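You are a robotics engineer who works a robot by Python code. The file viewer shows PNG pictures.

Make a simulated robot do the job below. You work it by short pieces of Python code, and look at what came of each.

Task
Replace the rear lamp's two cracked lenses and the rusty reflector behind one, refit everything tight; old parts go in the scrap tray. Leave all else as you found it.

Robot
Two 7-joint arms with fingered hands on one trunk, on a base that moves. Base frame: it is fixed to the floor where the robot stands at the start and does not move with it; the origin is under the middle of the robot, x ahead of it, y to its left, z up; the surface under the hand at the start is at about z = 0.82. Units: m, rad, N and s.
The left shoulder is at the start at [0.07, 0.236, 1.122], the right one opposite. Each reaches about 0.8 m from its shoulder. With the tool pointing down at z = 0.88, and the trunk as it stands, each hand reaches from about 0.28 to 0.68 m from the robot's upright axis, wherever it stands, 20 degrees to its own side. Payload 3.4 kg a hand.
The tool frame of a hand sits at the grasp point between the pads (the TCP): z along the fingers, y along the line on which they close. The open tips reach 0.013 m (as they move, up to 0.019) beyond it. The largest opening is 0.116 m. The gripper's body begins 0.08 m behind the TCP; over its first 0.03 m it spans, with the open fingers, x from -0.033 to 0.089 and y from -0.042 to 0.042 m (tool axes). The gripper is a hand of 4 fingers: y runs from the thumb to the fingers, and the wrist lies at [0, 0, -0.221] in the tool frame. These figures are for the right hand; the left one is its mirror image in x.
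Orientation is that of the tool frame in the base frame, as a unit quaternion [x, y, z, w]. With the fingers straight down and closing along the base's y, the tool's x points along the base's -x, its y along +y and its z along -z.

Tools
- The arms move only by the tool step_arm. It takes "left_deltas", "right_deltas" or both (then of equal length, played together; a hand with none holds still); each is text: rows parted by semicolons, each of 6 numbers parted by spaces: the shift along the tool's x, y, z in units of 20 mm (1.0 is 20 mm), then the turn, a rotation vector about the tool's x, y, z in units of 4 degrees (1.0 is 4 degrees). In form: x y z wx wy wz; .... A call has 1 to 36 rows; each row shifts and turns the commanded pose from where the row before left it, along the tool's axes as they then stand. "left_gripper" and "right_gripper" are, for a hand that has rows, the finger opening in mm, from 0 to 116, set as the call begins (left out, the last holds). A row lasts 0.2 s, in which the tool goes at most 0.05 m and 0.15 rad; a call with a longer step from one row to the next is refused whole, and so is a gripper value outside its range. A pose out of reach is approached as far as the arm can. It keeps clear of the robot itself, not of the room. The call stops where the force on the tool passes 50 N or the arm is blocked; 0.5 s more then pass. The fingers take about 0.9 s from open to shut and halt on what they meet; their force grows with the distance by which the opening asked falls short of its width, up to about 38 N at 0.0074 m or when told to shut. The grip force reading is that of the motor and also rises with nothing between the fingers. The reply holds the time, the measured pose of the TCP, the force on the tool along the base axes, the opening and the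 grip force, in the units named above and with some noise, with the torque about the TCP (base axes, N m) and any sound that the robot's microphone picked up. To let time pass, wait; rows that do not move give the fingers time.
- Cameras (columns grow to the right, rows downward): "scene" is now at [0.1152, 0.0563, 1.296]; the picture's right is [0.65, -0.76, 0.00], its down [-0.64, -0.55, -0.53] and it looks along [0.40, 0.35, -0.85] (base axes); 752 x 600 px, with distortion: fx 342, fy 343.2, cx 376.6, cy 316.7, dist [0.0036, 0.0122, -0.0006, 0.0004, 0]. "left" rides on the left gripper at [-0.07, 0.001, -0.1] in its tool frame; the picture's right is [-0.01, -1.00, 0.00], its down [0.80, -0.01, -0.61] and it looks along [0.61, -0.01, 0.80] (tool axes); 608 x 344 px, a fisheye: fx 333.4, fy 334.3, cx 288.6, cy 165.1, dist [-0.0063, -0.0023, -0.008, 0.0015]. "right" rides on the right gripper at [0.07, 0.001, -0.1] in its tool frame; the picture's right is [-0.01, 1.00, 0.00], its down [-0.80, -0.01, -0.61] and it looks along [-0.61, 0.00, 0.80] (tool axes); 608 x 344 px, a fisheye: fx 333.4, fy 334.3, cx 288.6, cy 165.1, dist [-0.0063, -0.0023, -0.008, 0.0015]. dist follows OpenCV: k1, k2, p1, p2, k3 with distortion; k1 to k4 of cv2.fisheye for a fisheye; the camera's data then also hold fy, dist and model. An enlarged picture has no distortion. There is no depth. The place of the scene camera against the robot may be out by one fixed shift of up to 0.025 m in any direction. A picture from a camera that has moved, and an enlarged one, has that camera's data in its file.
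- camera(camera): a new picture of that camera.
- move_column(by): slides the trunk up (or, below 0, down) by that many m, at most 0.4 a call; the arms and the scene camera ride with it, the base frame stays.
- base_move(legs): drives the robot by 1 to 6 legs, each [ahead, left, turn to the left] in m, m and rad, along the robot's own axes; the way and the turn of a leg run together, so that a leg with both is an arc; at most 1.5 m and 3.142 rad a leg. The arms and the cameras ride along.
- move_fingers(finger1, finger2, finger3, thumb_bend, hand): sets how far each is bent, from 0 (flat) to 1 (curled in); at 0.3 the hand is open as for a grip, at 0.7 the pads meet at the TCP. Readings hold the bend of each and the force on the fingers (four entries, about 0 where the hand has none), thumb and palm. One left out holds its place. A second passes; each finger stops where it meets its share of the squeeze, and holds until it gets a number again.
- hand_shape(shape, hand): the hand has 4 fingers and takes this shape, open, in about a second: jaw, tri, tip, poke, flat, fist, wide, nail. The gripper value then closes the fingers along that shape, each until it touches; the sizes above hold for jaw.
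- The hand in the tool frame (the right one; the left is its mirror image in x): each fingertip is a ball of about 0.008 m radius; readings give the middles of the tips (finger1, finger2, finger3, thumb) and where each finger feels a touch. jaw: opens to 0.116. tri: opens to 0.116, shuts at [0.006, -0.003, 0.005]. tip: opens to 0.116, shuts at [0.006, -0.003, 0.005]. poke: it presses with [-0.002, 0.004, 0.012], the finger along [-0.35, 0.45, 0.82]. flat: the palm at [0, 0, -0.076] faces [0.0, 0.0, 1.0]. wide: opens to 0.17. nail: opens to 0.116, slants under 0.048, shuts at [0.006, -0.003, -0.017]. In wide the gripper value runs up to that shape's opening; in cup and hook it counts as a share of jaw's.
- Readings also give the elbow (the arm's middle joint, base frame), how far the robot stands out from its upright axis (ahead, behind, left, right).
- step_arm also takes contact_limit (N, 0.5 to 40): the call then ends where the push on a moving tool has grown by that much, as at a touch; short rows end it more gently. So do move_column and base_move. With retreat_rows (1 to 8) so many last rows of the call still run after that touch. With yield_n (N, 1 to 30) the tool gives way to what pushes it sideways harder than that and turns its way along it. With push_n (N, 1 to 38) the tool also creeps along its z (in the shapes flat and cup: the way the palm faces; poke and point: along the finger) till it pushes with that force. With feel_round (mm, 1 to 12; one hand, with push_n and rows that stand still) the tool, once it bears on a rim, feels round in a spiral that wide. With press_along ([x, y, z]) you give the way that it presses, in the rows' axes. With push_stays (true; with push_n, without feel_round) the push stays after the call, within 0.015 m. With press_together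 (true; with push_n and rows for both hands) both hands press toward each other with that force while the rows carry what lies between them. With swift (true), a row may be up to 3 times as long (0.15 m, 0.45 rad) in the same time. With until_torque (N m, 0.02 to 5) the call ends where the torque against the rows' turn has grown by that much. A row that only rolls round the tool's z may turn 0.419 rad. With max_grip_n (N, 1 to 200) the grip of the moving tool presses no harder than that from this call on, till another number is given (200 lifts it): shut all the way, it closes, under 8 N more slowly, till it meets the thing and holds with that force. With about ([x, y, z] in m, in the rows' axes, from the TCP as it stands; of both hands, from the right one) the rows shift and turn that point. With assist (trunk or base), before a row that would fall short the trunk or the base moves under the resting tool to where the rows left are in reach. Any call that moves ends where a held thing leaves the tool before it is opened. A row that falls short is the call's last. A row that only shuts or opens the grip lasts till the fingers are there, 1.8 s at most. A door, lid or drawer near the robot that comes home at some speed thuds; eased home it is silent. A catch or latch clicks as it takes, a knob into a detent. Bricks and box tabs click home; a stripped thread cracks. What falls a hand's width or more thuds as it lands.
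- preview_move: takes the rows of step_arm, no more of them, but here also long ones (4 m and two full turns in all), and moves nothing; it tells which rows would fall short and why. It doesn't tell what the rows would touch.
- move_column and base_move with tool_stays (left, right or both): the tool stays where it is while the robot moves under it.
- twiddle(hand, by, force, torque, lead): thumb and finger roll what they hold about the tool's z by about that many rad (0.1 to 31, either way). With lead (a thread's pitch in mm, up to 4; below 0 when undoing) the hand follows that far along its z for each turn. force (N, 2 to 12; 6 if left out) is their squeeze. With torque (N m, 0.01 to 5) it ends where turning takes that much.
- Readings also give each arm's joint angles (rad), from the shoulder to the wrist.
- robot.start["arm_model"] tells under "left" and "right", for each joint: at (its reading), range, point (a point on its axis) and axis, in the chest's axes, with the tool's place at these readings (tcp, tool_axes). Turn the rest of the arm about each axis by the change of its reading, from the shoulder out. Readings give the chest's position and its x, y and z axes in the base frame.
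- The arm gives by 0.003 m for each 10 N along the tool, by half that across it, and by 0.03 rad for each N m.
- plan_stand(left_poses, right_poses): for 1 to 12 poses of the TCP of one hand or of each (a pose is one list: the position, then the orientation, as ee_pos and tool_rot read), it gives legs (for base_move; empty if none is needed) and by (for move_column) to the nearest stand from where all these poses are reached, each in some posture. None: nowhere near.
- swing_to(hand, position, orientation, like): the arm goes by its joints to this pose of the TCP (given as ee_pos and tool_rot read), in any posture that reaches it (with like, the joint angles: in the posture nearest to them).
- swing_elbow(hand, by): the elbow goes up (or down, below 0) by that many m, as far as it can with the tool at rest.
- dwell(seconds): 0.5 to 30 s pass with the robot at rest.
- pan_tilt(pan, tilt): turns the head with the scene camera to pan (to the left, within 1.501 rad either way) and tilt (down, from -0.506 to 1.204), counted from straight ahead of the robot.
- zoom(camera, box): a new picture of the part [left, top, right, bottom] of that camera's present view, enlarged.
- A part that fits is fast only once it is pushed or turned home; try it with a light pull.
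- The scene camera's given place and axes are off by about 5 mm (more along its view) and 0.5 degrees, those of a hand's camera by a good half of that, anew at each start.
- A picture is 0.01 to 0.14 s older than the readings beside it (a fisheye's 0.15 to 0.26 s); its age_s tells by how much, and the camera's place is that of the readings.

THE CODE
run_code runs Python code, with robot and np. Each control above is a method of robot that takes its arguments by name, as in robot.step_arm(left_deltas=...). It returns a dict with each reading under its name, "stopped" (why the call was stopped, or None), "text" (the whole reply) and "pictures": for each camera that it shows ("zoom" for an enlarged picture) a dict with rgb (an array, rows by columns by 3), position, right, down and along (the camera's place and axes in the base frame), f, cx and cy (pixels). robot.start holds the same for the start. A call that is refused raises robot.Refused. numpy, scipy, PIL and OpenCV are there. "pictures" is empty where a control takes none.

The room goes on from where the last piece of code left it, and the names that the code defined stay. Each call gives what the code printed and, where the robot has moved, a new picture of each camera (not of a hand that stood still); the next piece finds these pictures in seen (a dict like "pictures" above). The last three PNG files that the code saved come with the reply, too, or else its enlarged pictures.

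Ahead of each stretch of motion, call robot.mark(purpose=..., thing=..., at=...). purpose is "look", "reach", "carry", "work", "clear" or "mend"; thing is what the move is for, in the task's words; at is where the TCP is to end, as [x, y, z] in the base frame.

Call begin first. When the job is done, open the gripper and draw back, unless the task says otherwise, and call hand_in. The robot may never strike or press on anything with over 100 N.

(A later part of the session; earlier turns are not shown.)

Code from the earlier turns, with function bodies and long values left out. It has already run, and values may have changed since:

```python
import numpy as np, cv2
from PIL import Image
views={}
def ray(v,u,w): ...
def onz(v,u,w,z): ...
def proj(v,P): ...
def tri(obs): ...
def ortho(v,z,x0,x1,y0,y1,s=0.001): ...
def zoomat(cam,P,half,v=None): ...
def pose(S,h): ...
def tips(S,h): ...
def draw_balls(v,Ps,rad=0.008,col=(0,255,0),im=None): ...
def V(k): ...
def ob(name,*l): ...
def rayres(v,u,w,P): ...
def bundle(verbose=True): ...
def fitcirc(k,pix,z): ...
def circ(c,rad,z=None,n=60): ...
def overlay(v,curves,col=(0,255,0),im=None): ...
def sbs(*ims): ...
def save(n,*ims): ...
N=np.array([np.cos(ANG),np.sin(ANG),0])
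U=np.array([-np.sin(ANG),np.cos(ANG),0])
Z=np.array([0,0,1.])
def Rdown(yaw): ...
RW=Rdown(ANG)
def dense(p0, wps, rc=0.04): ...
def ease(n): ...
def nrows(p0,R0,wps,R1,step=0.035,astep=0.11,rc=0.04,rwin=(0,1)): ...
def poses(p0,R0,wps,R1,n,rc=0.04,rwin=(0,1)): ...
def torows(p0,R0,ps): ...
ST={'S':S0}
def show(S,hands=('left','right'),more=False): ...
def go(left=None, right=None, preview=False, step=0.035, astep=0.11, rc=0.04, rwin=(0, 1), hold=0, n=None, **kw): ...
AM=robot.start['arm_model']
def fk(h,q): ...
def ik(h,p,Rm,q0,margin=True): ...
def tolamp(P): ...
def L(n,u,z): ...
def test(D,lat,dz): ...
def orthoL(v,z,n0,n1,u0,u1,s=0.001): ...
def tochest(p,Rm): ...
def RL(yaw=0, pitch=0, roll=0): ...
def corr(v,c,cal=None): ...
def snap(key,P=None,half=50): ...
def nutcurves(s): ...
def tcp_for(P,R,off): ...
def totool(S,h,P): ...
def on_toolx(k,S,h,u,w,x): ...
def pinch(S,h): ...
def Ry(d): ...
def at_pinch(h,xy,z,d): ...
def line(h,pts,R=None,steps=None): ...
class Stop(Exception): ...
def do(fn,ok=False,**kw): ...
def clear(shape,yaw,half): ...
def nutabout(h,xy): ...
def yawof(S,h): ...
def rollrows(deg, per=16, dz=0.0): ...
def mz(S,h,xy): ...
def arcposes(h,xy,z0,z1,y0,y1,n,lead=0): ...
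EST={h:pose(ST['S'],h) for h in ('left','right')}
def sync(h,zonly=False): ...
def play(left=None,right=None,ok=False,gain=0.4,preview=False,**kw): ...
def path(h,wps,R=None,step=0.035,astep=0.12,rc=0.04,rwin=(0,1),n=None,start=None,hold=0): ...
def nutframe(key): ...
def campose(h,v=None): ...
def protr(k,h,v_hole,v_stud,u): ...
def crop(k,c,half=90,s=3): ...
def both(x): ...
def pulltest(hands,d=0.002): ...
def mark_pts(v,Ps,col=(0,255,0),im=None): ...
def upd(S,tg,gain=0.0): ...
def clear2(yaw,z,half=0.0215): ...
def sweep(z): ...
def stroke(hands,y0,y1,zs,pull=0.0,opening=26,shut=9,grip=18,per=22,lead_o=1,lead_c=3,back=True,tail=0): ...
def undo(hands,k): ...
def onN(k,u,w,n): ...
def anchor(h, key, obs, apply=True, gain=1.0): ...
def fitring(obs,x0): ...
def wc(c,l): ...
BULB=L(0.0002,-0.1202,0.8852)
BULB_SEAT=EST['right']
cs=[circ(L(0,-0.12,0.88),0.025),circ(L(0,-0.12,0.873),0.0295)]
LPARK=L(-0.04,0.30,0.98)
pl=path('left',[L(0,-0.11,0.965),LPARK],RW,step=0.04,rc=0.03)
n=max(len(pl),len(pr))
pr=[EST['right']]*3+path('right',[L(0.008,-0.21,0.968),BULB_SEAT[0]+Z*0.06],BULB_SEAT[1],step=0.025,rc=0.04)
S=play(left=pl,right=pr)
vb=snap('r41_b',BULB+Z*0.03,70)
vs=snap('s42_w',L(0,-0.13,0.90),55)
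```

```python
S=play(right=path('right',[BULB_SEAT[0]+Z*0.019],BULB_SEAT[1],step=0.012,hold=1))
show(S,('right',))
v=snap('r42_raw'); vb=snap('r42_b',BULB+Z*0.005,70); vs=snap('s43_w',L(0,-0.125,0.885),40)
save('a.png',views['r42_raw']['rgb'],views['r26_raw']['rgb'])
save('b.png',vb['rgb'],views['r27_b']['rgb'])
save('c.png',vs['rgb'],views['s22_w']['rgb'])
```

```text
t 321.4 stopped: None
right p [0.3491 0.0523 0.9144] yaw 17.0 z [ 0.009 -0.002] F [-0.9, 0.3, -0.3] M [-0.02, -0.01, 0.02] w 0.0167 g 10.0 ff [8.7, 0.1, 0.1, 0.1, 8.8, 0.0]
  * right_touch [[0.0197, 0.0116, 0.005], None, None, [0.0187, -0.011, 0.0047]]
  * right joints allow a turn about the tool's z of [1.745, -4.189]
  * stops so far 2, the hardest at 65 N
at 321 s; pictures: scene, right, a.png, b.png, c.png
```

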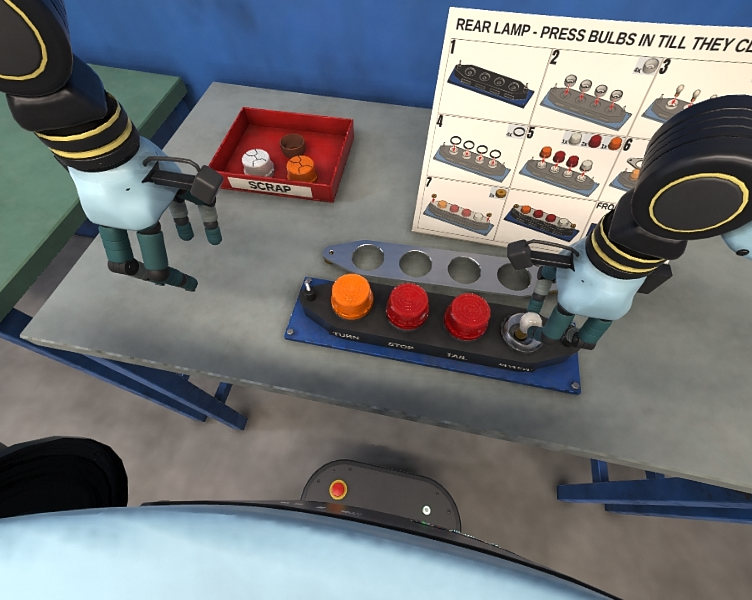

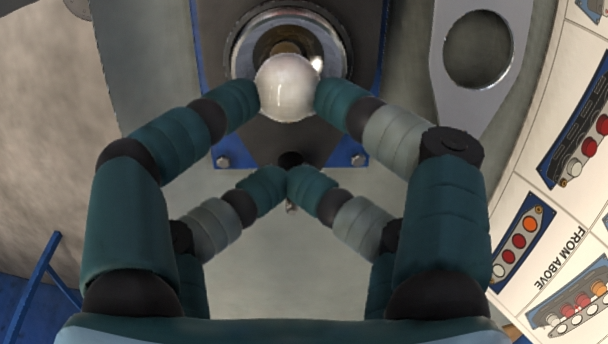

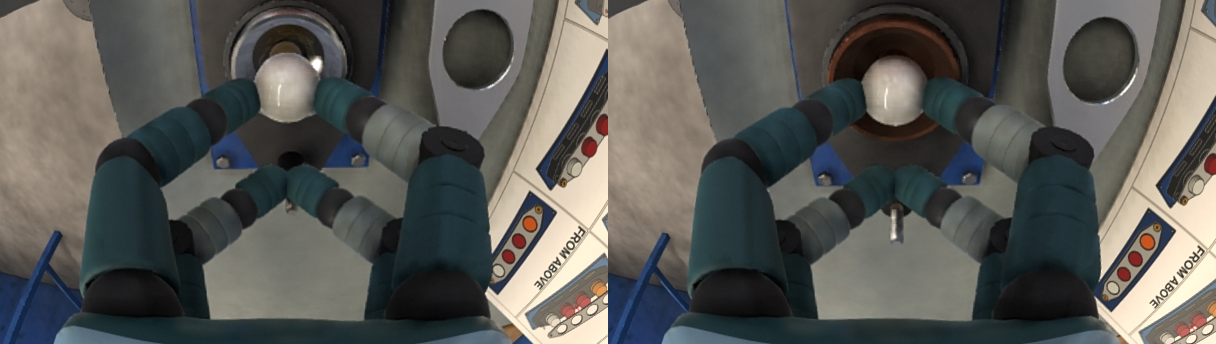

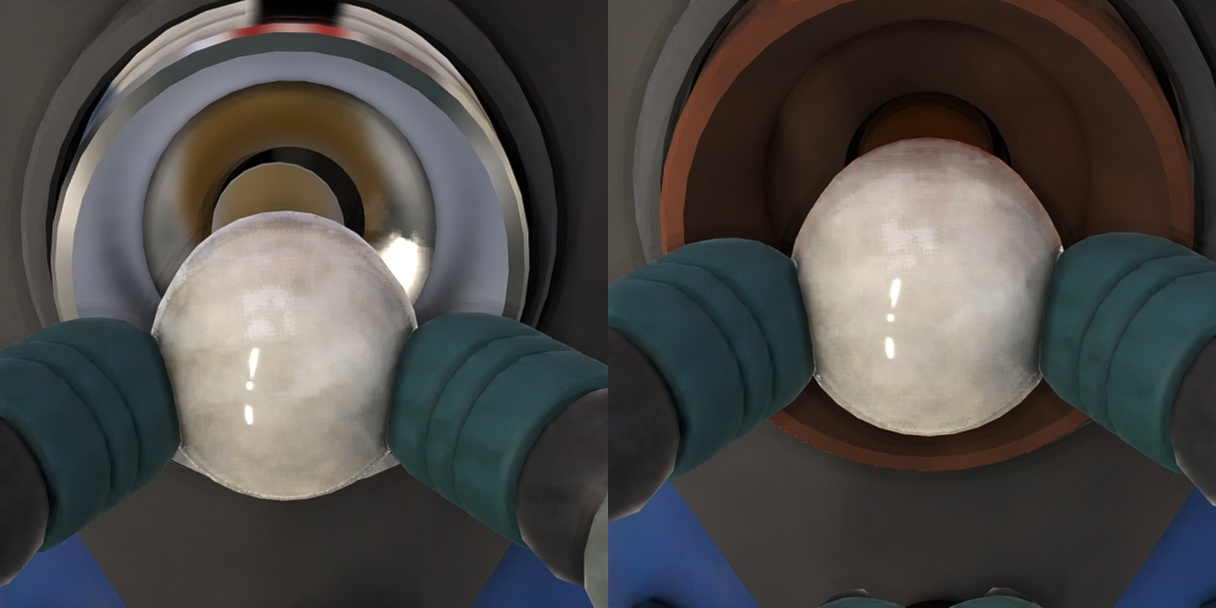

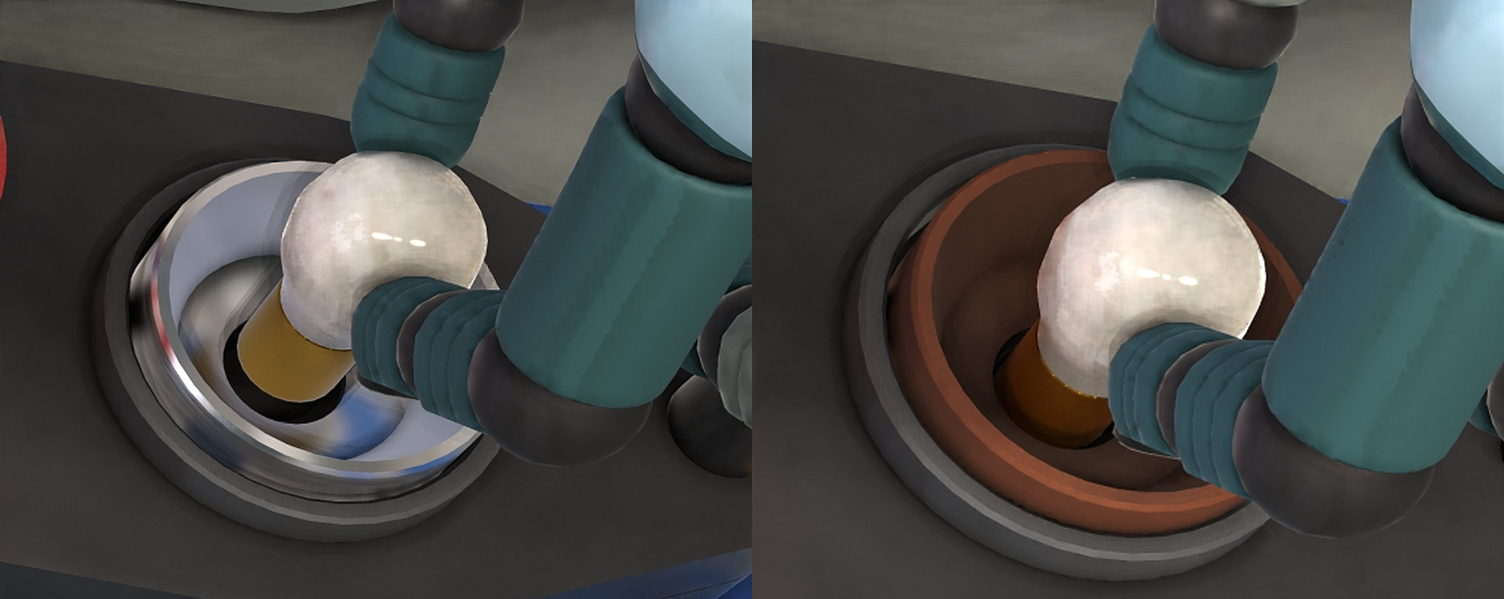

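```python
BS=BULB_SEAT[0]-0.0008*U+0.0005*N
robot.mark(purpose='work',thing='bulb',at=list(BS))
ps=[(BS+Z*z,BULB_SEAT[1]) for z in (0.018,0.015,0.012,0.009,0.007,0.005,0.003,0.001,0.0,0.0)]
S=play(right=ps,contact_limit=4,ok=True)
show(S,('right',)); print(S['text'][:200]); print(EST['right'][0]-BS)
v=snap('r43_raw'); vb=snap('r43_b',BULB+Z*0.005,70); vs=snap('s44_w',L(0,-0.125,0.885),40)
save('a.png',views['r43_raw']['rgb'],views['r26_raw']['rgb'])
save('b.png',vb['rgb'],views['r26_b']['rgb'])
save('c.png',vs['rgb'],views['s22_w']['rgb'])
```

```text
t 324.0 stopped: None
right p [0.3506 0.0516 0.8948] yaw 17.0 z [-0.002  0.007] F [0.8, -0.7, 3.6] M [0.07, -0.03, -0.03] w 0.0165 g 9.9 ff [10.2, 0.0, 0.0, 0.0, 9.2, 0.0]
  * right_touch [[0.0192, 0.0117, 0.0051], None, None, [0.019, -0.011, 0.0046]]
  * right joints allow a turn about the tool's z of [1.745, -4.189]
  * heard snap
  * stops so far 2, the hardest at 65 N
t: 324.0
left_ee_pos: [0.1849, 0.4629, 0.9802]
left_tool_rot: [0.597, 0.803, -0.002, -0.002]
left_contact_force: [1.1, 0.0, 0.0]
left_moment: [0.0, -0.02, 0.0]
left_width: 0.0501
left_gripper_force: 0
[0. 0. 0.]
at 324 s; pictures: scene, right, a.png, b.png, c.png
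```

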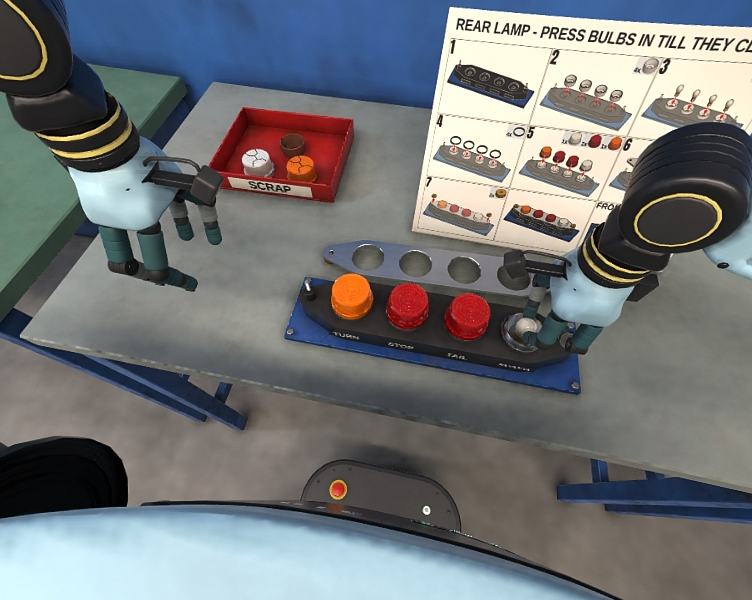

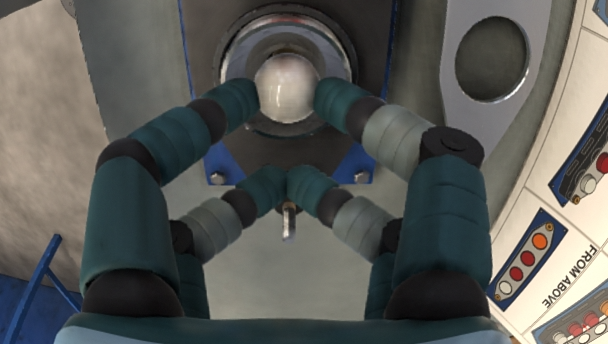

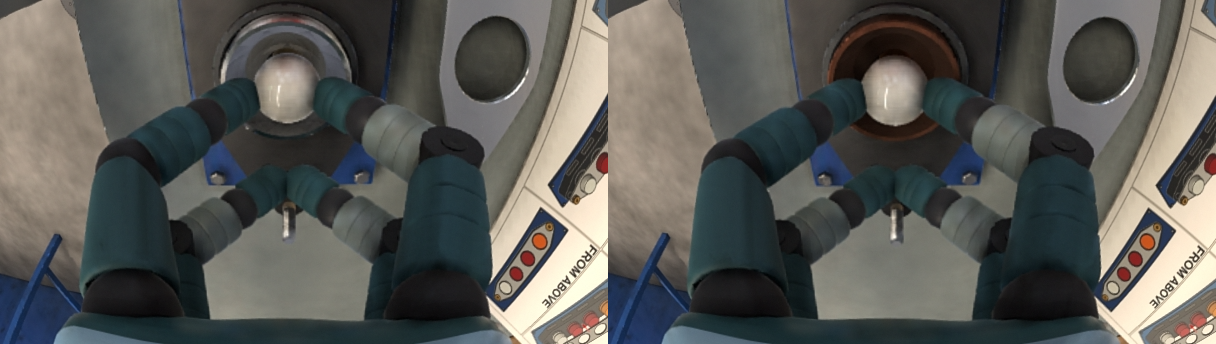

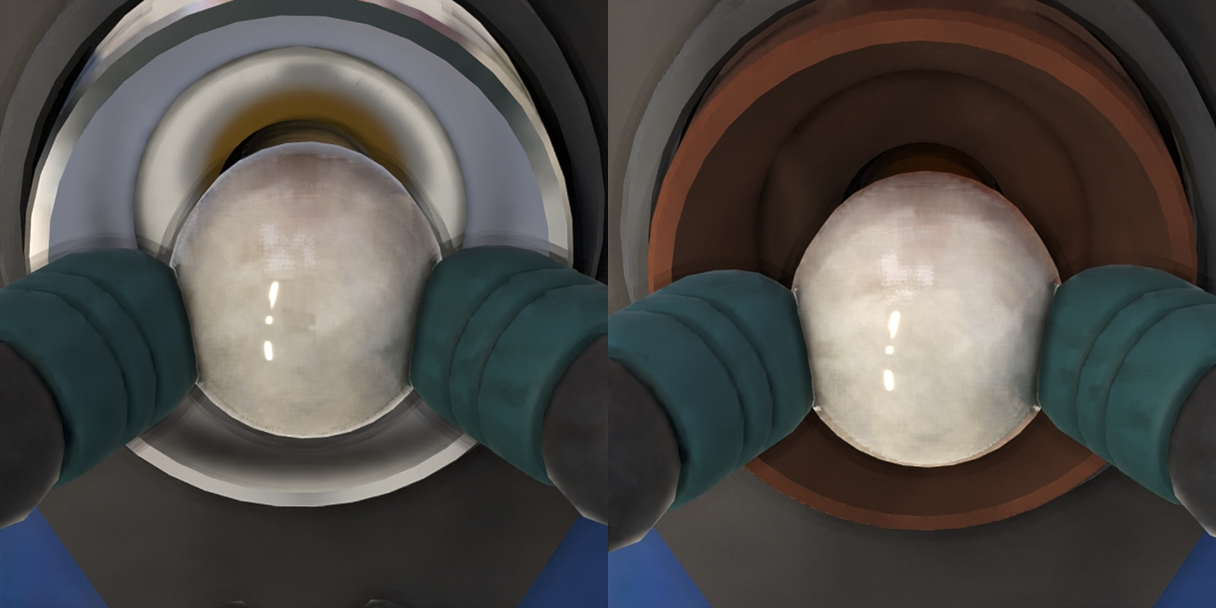

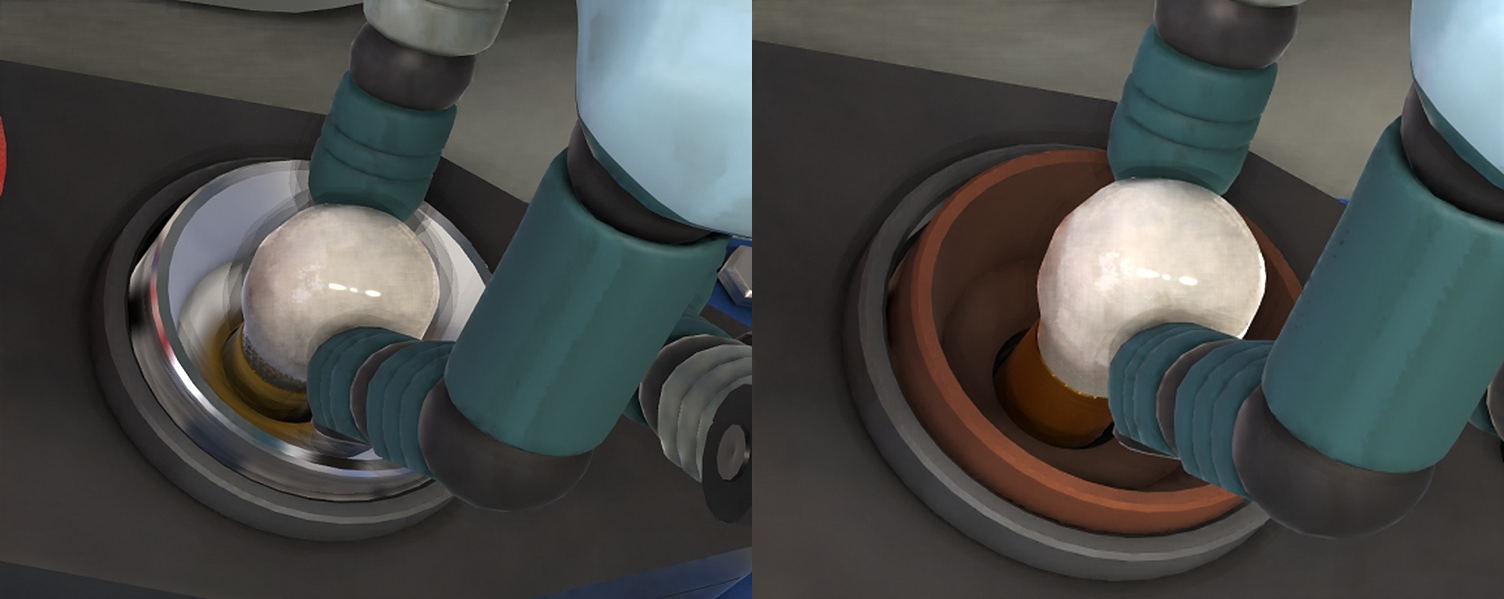

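```python
robot.mark(purpose='work',thing='bulb',at=list(BS+Z*0.002))
ps=[(BS+Z*z,BULB_SEAT[1]) for z in (0.001,0.0018,0.0018,0.0018,0.0018)]
S=play(right=ps,gain=0)
show(S,('right',))
vs=snap('s45_w',L(0,-0.125,0.885),40)
save('c.png',vs['rgb'],views['s44_w']['rgb'])
```

```text
t 325.7 stopped: None
right p [0.3508 0.0517 0.8953] yaw 17.0 z [-0.006  0.005] F [0.6, -1.6, -0.9] M [-0.04, -0.03, -0.03] w 0.0164 g 10.1 ff [8.7, 0.0, 0.0, 0.0, 8.2, 0.0]
  * left_mean force [0.03, -0.08, -0.08]
  * right_mean force [0.42, -0.38, -0.38]
  * right_touch [[0.0186, 0.0105, 0.0054], None, None, [0.0186, -0.0109, 0.0041]]
  * right joints allow a turn about the tool's z of [1.745, -4.189]
  * stops so far 2, the hardest at 65 N
at 326 s; pictures: scene, c.png
```

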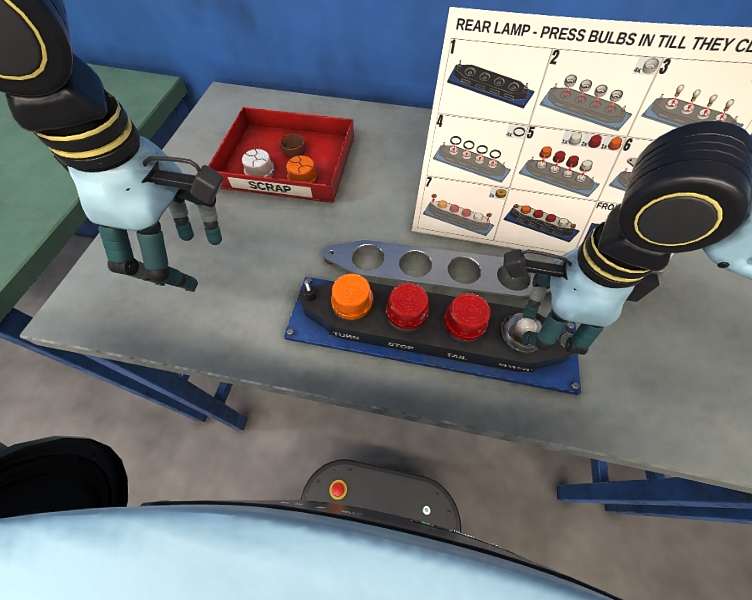

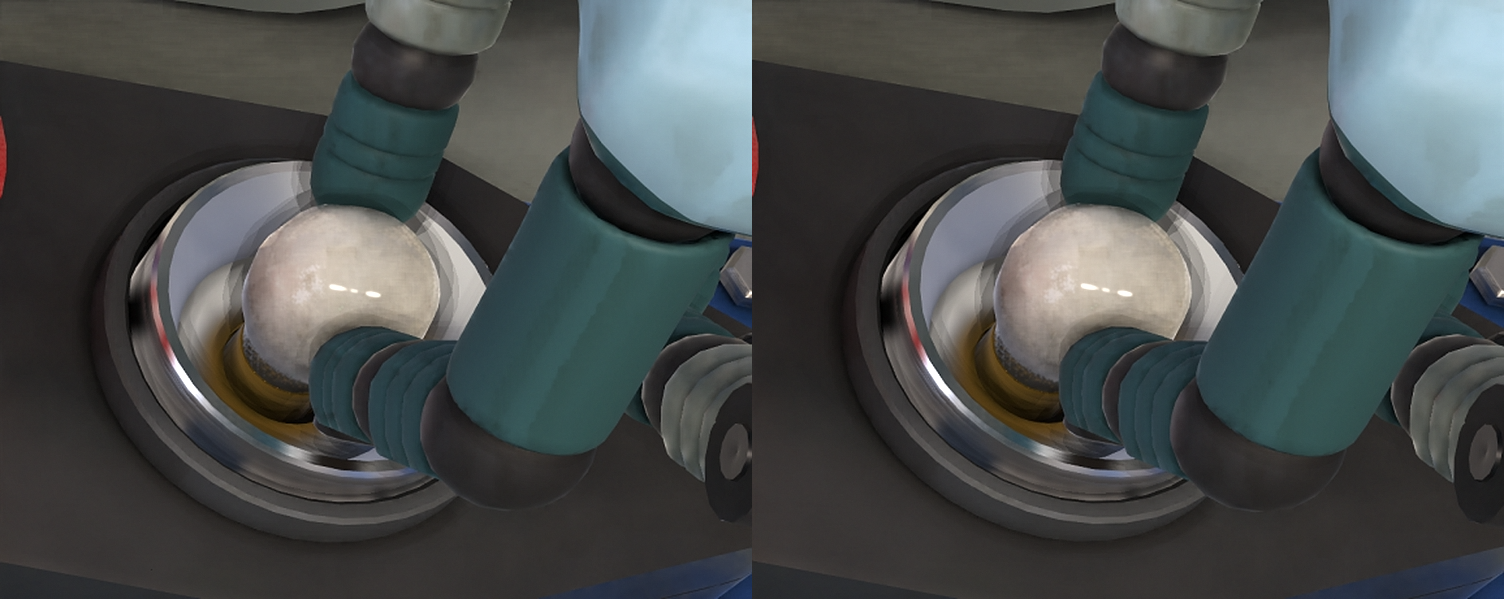

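```python
ps=[(BS+Z*0.0026,BULB_SEAT[1])]*4
S=play(right=ps,gain=0)
show(S,('right',))
vs=snap('s46_w',L(0,-0.125,0.885),40)
save('c.png',vs['rgb'],views['s44_w']['rgb'])
```

```text
t 327.1 stopped: None
right p [0.351  0.0516 0.8958] yaw 17.0 z [-0.006  0.002] F [-0.2, 1.2, -2.9] M [-0.06, -0.06, -0.01] w 0.0159 g 9.2 ff [7.7, 0.1, 0.0, 0.1, 7.5, 0.1]
  * left_mean force [0.16, -0.18, 0.02]
  * right_mean force [0.11, 0.5, -3.48]
  * right_touch [[0.0189, 0.0101, 0.0059], None, None, [0.0186, -0.0109, 0.005]]
  * right joints allow a turn about the tool's z of [1.745, -4.189]
  * stops so far 2, the hardest at 65 N
at 327 s; pictures: scene, c.png
```

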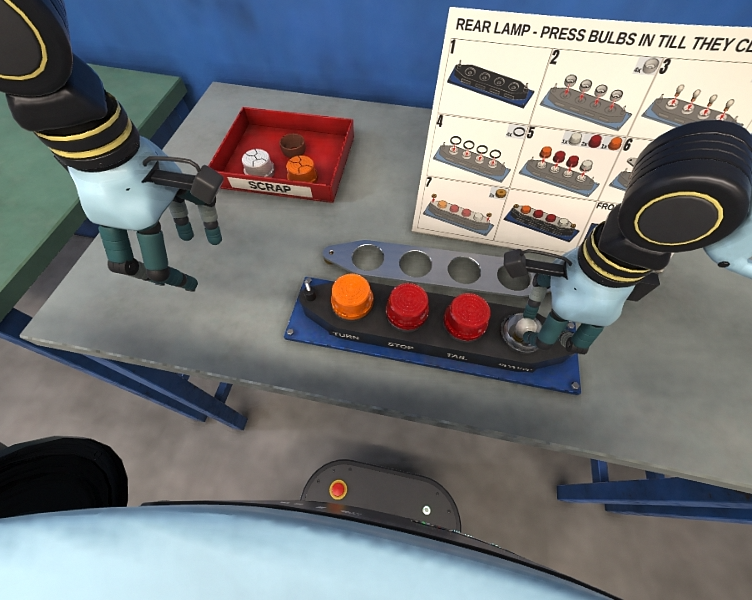

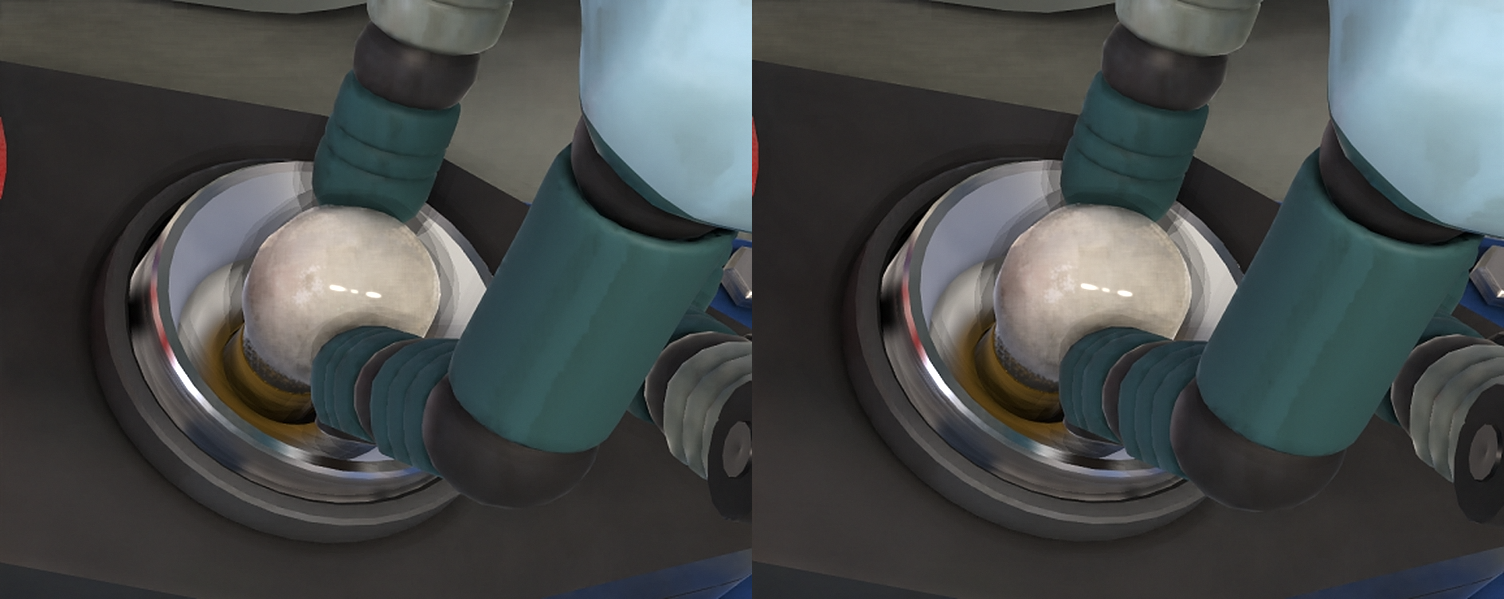

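```python
am=robot.start['arm_model']['right']
print(am)
S=ST['S']
print(S['right_joint angles'],S['right_elbow'],tolamp(np.array(S['right_elbow'])),S['chest position'])
print(S['left_joint angles'],S['left_elbow'],tolamp(np.array(S['left_elbow'])))
print(tolamp(np.r_[S['robot x, y, heading'][:2],0]))
for k in views:
    if k[0] in 'lr' and views[k]['rgb'].shape[:2]==(344,608):
        print(k,tolamp(np.array(views[k]['position'])),np.round([np.dot(views[k]['along'],N),np.dot(views[k]['along'],U),views[k]['along'][2]],2))
```

```text
{'at': [1.60029, -0.0377, -1.10584, 1.18159, 1.41215, -2.0101, -0.38066], 'range': [[-1.15192, 2.96706], [-0.40143, 2.56563], [-2.56563, 2.56563], [0.03491, 2.51327], [-2.86234, 2.86234], [-2.00713, 2.00713], [-3.00197, 3.00197]], 'point': [[0.0687, -0.1702, -0.0011], [0.0687, -0.2371, -0.0012], [0.1507, -0.234, 0.0013], [0.3405, -0.2012, 0.02], [0.4001, -0.1283, 0.0573], [0.4693, 0.0451, 0.1452], [0.4694, 0.0451, 0.0902]], 'axis': [[0.0, -1.0, -0.0009], [0.0306, 0.0009, -0.9995], [0.9988, 0.0377, 0.0306], [-0.0104, -0.4488, 0.8936], [0.3351, 0.8404, 0.426], [0.9286, -0.371, 0.0012], [0.0014, 0.0003, -1.0]], 'slides': [False, False, False, False, False, False, False], 'tcp': [0.4696, 0.0452, -0.0762], 'tool_axes': [[-1.0, -0.0006, -0.0014], [-0.0006, 1.0, 0.0003], [0.0014, 0.0003, -1.0]]}
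[1.405, 0.948, -1.403, 2.218, 1.515, -1.651, 1.258] [0.3183, -0.2504, 1.0917] [-0.1176 -0.4195  1.0917] [-0.0523, 0.0971, 1.1197]
[1.663, 1.421, -1.36, 2.339, 1.794, -1.782, 0.939] [-0.0705, 0.6186, 1.131] [-0.237  0.525  1.131]
[-0.3693  0.0232  0.    ]
l0 [0.1671 0.2195 1.1304] [-0.58  0.17 -0.79]
r0 [ 0.0493 -0.1586  1.146 ] [ 0.58 -0.18 -0.8 ]
r1 [0.0304 0.0701 1.1451] [ 0.61 -0.01 -0.8 ]
l1 [0.0327 0.4668 1.1313] [-0.61 -0.01 -0.79]
l2 [0.3437 0.2695 1.1365] [ 0.43 -0.12 -0.9 ]
r2 [ 0.0005 -0.1145  1.0642] [-0.01 -0.61 -0.8 ]
r4 [ 0.0025 -0.1192  1.0293] [-0.01 -0.61 -0.8 ]
l4 [0.0049 0.1212 1.0285] [-0.01  0.61 -0.8 ]
l8 [-0.0461  0.1692  1.0008] [ 0.59  0.16 -0.79]
l18_raw [0.0453 0.163  0.9865] [-0.55  0.24 -0.8 ]
r18_raw [-0.0469 -0.16    0.9857] [ 0.55 -0.25 -0.8 ]
r20 [-0.0008  0.0687  0.9923] [-0.   -0.61 -0.79]
r21 [0.0014 0.0697 1.0056] [-0.01 -0.6  -0.8 ]
r22_held [0.0005 0.0687 0.9842] [-0.01 -0.6  -0.8 ]
l21_raw [-0.0002  0.0508  0.9988] [-0.    0.61 -0.8 ]
l22_held [-0.0003  0.0504  0.9983] [-0.    0.61 -0.8 ]
l25_raw [0.0009 0.0495 1.011 ] [-0.01  0.61 -0.79]
l26_raw [0.0004 0.0499 0.9988] [-0.01  0.61 -0.8 ]
r26_raw [ 0.0015 -0.0704  0.9939] [-0.   -0.61 -0.8 ]
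r28_raw [-0.0001 -0.0705  1.0546] [-0.  -0.6 -0.8]
l29_raw [ 0.0029 -0.1881  0.9833] [-0.01  0.6  -0.8 ]
l30_raw [ 0.0024 -0.1871  0.9835] [-0.01  0.61 -0.79]
l31_raw [ 0.003  -0.1867  1.0132] [-0.01  0.61 -0.79]
l32_raw [0.1169 0.41   0.985 ] [-0.    0.61 -0.79]
l34_raw [0.0664 0.4027 0.9419] [-0.    0.61 -0.79]
l35_raw [0.0666 0.4028 0.942 ] [-0.    0.61 -0.79]
l36_raw [ 0.0027 -0.1902  1.0133] [-0.01  0.6  -0.8 ]
l37_raw [ 0.0016 -0.1876  0.9895] [-0.01  0.6  -0.8 ]
l38_raw [-0.0007 -0.1908  0.9828] [ 0.    0.62 -0.79]
l40 [-0.0007 -0.1908  0.9828] [ 0.    0.62 -0.79]
r41_raw [-0.0025 -0.0701  1.0545] [ 0.   -0.61 -0.79]
r42_raw [-0.0024 -0.0686  1.0124] [ 0.   -0.61 -0.79]
r43_raw [ 0.0005 -0.071   0.996 ] [-0.01 -0.6  -0.8 ]
at 327 s; pictures: none, as the robot has not moved
```

```python
def up(k,f=2): 
    im=views[k]['rgb']; return np.array(Image.fromarray(im).resize((int(im.shape[1]*f),int(im.shape[0]*f)),Image.LANCZOS))
save('a.png',up('l0',1.3),up('l1',1.3))
save('b.png',up('r4',1.3),up('l4',1.3))
save('c.png',up('l18_raw',1.3),up('l2',1.3))
```

```text
at 327 s; pictures: a.png, b.png, c.png
```

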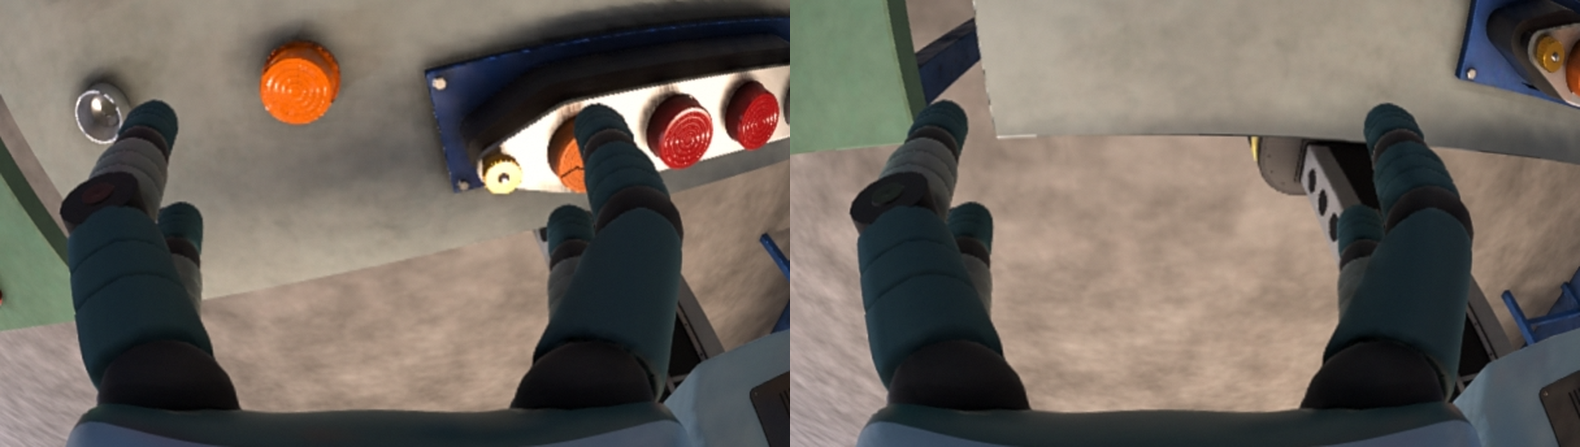

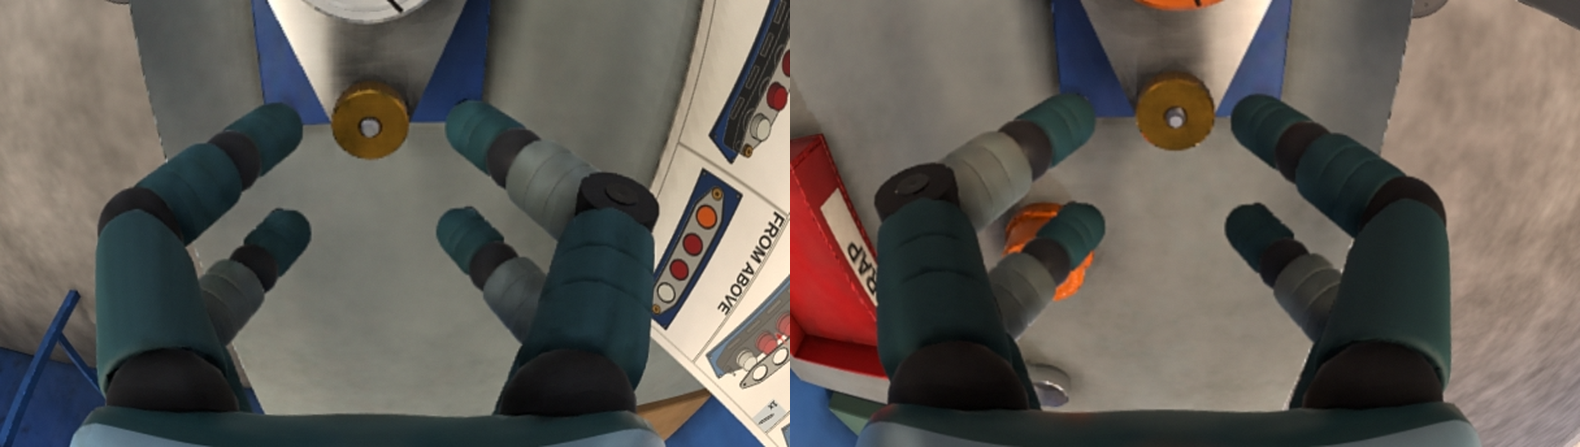

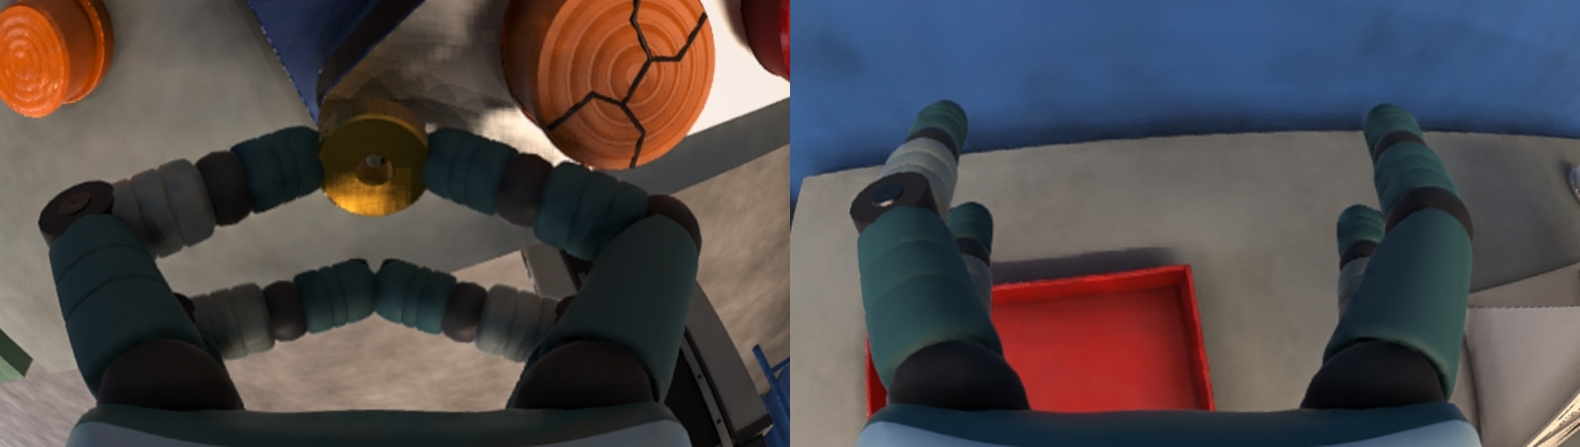

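```python
def torob(P,xyh=(-0.0512,0.1,0.296)):
    c,s=np.cos(xyh[2]),np.sin(xyh[2]); d=np.array(P)-np.r_[xyh[:2],0]
    return np.array([c*d[0]+s*d[1],-s*d[0]+c*d[1],d[2]])
for k,px in (('l1',(561.5,264)),('l1',(607,258)),('l1',(524,297))):
    o,d=ray(V(k),*px)
    print(k,px,[torob(o+d*t).round(3).tolist() for t in (0.3,0.35,0.4,0.45,0.5,0.55)])
im=views['l1']['rgb'][90:344,340:608]; im2=views['l40']['rgb'][0:254,340:608]
f=lambda a: np.array(Image.fromarray(np.clip(a.astype(float)*1.8,0,255).astype(np.uint8)).resize((804,762),Image.LANCZOS))
save('a.png',f(im),f(im2))
for i in range(7): pass
pts=np.array(AM['right']['point'])
print('upper',np.linalg.norm(pts[3]-pts[1]),'fore',np.linalg.norm(pts[5]-pts[3]),'wrist-tcp',np.linalg.norm(np.array(AM['right']['tcp'])-pts[5]))
```

```text
l1 (561.5, 264) [[0.224, 0.225, 1.028], [0.195, 0.188, 1.011], [0.165, 0.152, 0.993], [0.136, 0.115, 0.976], [0.106, 0.079, 0.958], [0.077, 0.043, 0.941]]
l1 (607, 258) [[0.25, 0.198, 1.049], [0.225, 0.157, 1.035], [0.199, 0.117, 1.021], [0.174, 0.076, 1.007], [0.149, 0.035, 0.993], [0.124, -0.006, 0.979]]
l1 (524, 297) [[0.193, 0.251, 1.034], [0.158, 0.219, 1.017], [0.124, 0.187, 1.001], [0.089, 0.155, 0.984], [0.054, 0.123, 0.968], [0.02, 0.091, 0.951]]
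upper 0.27497907193093807 fore 0.3048412209659317 wrist-tcp 0.2214002258354765
at 327 s; pictures: a.png
```

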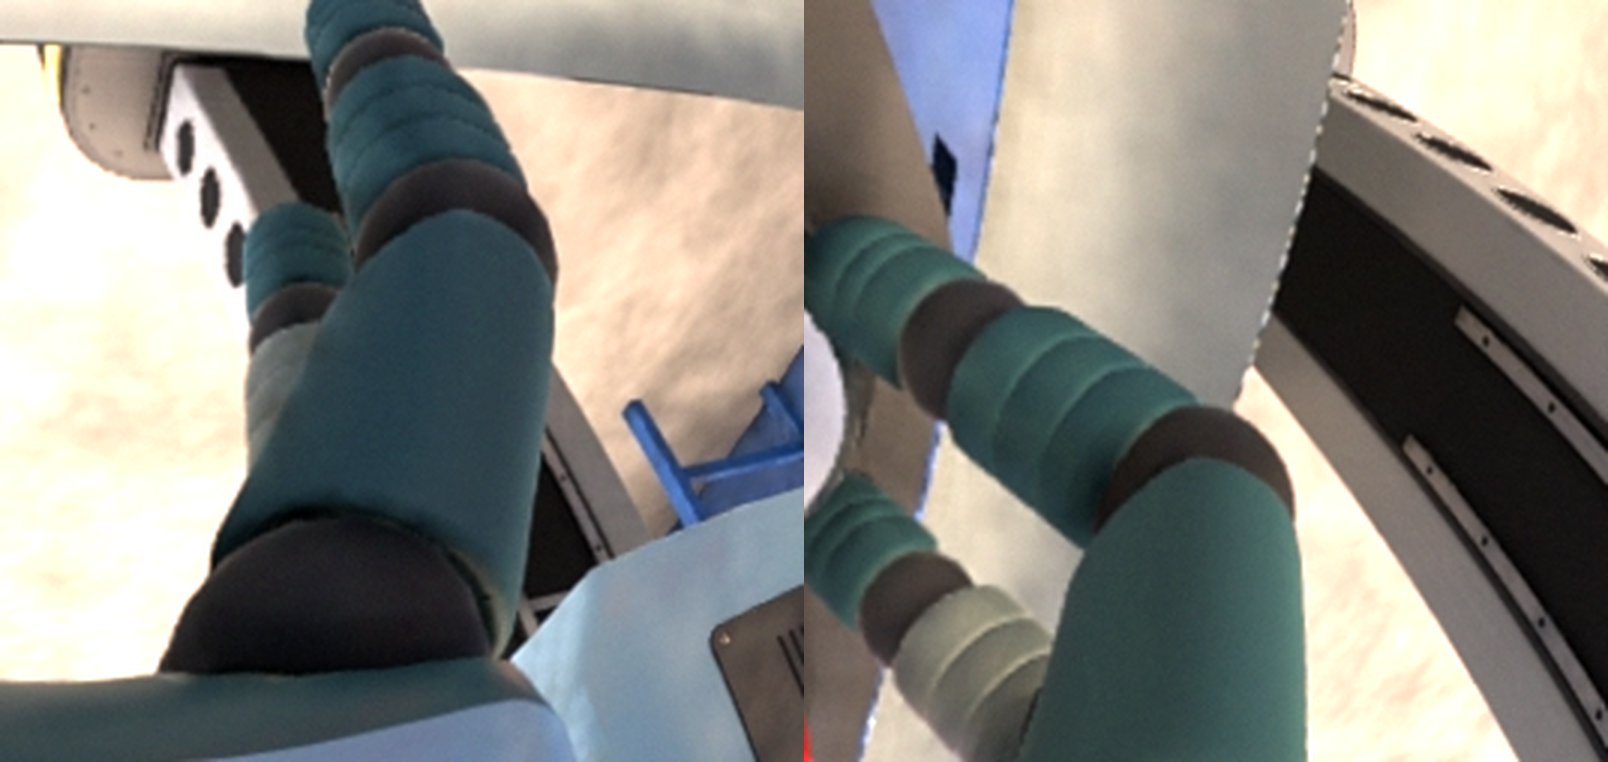

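```python
def hline(k,pxs):
    out=[]
    for px in pxs:
        o,d=ray(V(k),*px); out.append(np.arctan2(d[1],d[0]))
    return o[:2],np.mean(out),np.degrees(np.ptp(out))
def inter(a,b):
    d1=np.array([np.cos(a[1]),np.sin(a[1])]); d2=np.array([np.cos(b[1]),np.sin(b[1])])
    t=np.linalg.solve(np.c_[d1,-d2],b[0]-a[0]); return torob(np.r_[a[0]+t[0]*d1,0]).round(3),a[2],b[2]
c1=lambda u,v:(340+u/3,90+v/3); c2=lambda u,v:(340+(u-804)/3,v/3)
print('front-left',inter(hline('l1',[c1(175,68),c1(252,205)]),hline('l40',[c2(1255,368),c2(1520,760)])))
print('front-right',inter(hline('l1',[c1(555,368),c1(645,535)]),hline('l40',[c2(1335,92),c2(1606,290)])))
print([k for k in views if k[0]=='s' and views[k]['rgb'].shape[:2]==(600,752) and views[k].get('model')])
save('a.png',views['s5']['rgb'],views['s6']['rgb'])
save('b.png',views['s7']['rgb'],views['s7_base']['rgb'])
save('c.png',views['l2_w']['rgb'],views['l2_w2']['rgb'])
```

```text
front-left (array([-0.065,  0.098,  0.   ]), np.float64(0.23147184349256755), np.float64(0.10768965823086989))
front-right (array([-0.068, -0.112,  0.   ]), np.float64(0.22625728505482878), np.float64(0.4363131827597093))
['s0', 's1', 's2', 's3', 's4', 's5', 's6', 's7']
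at 327 s; pictures: a.png, b.png, c.png
```

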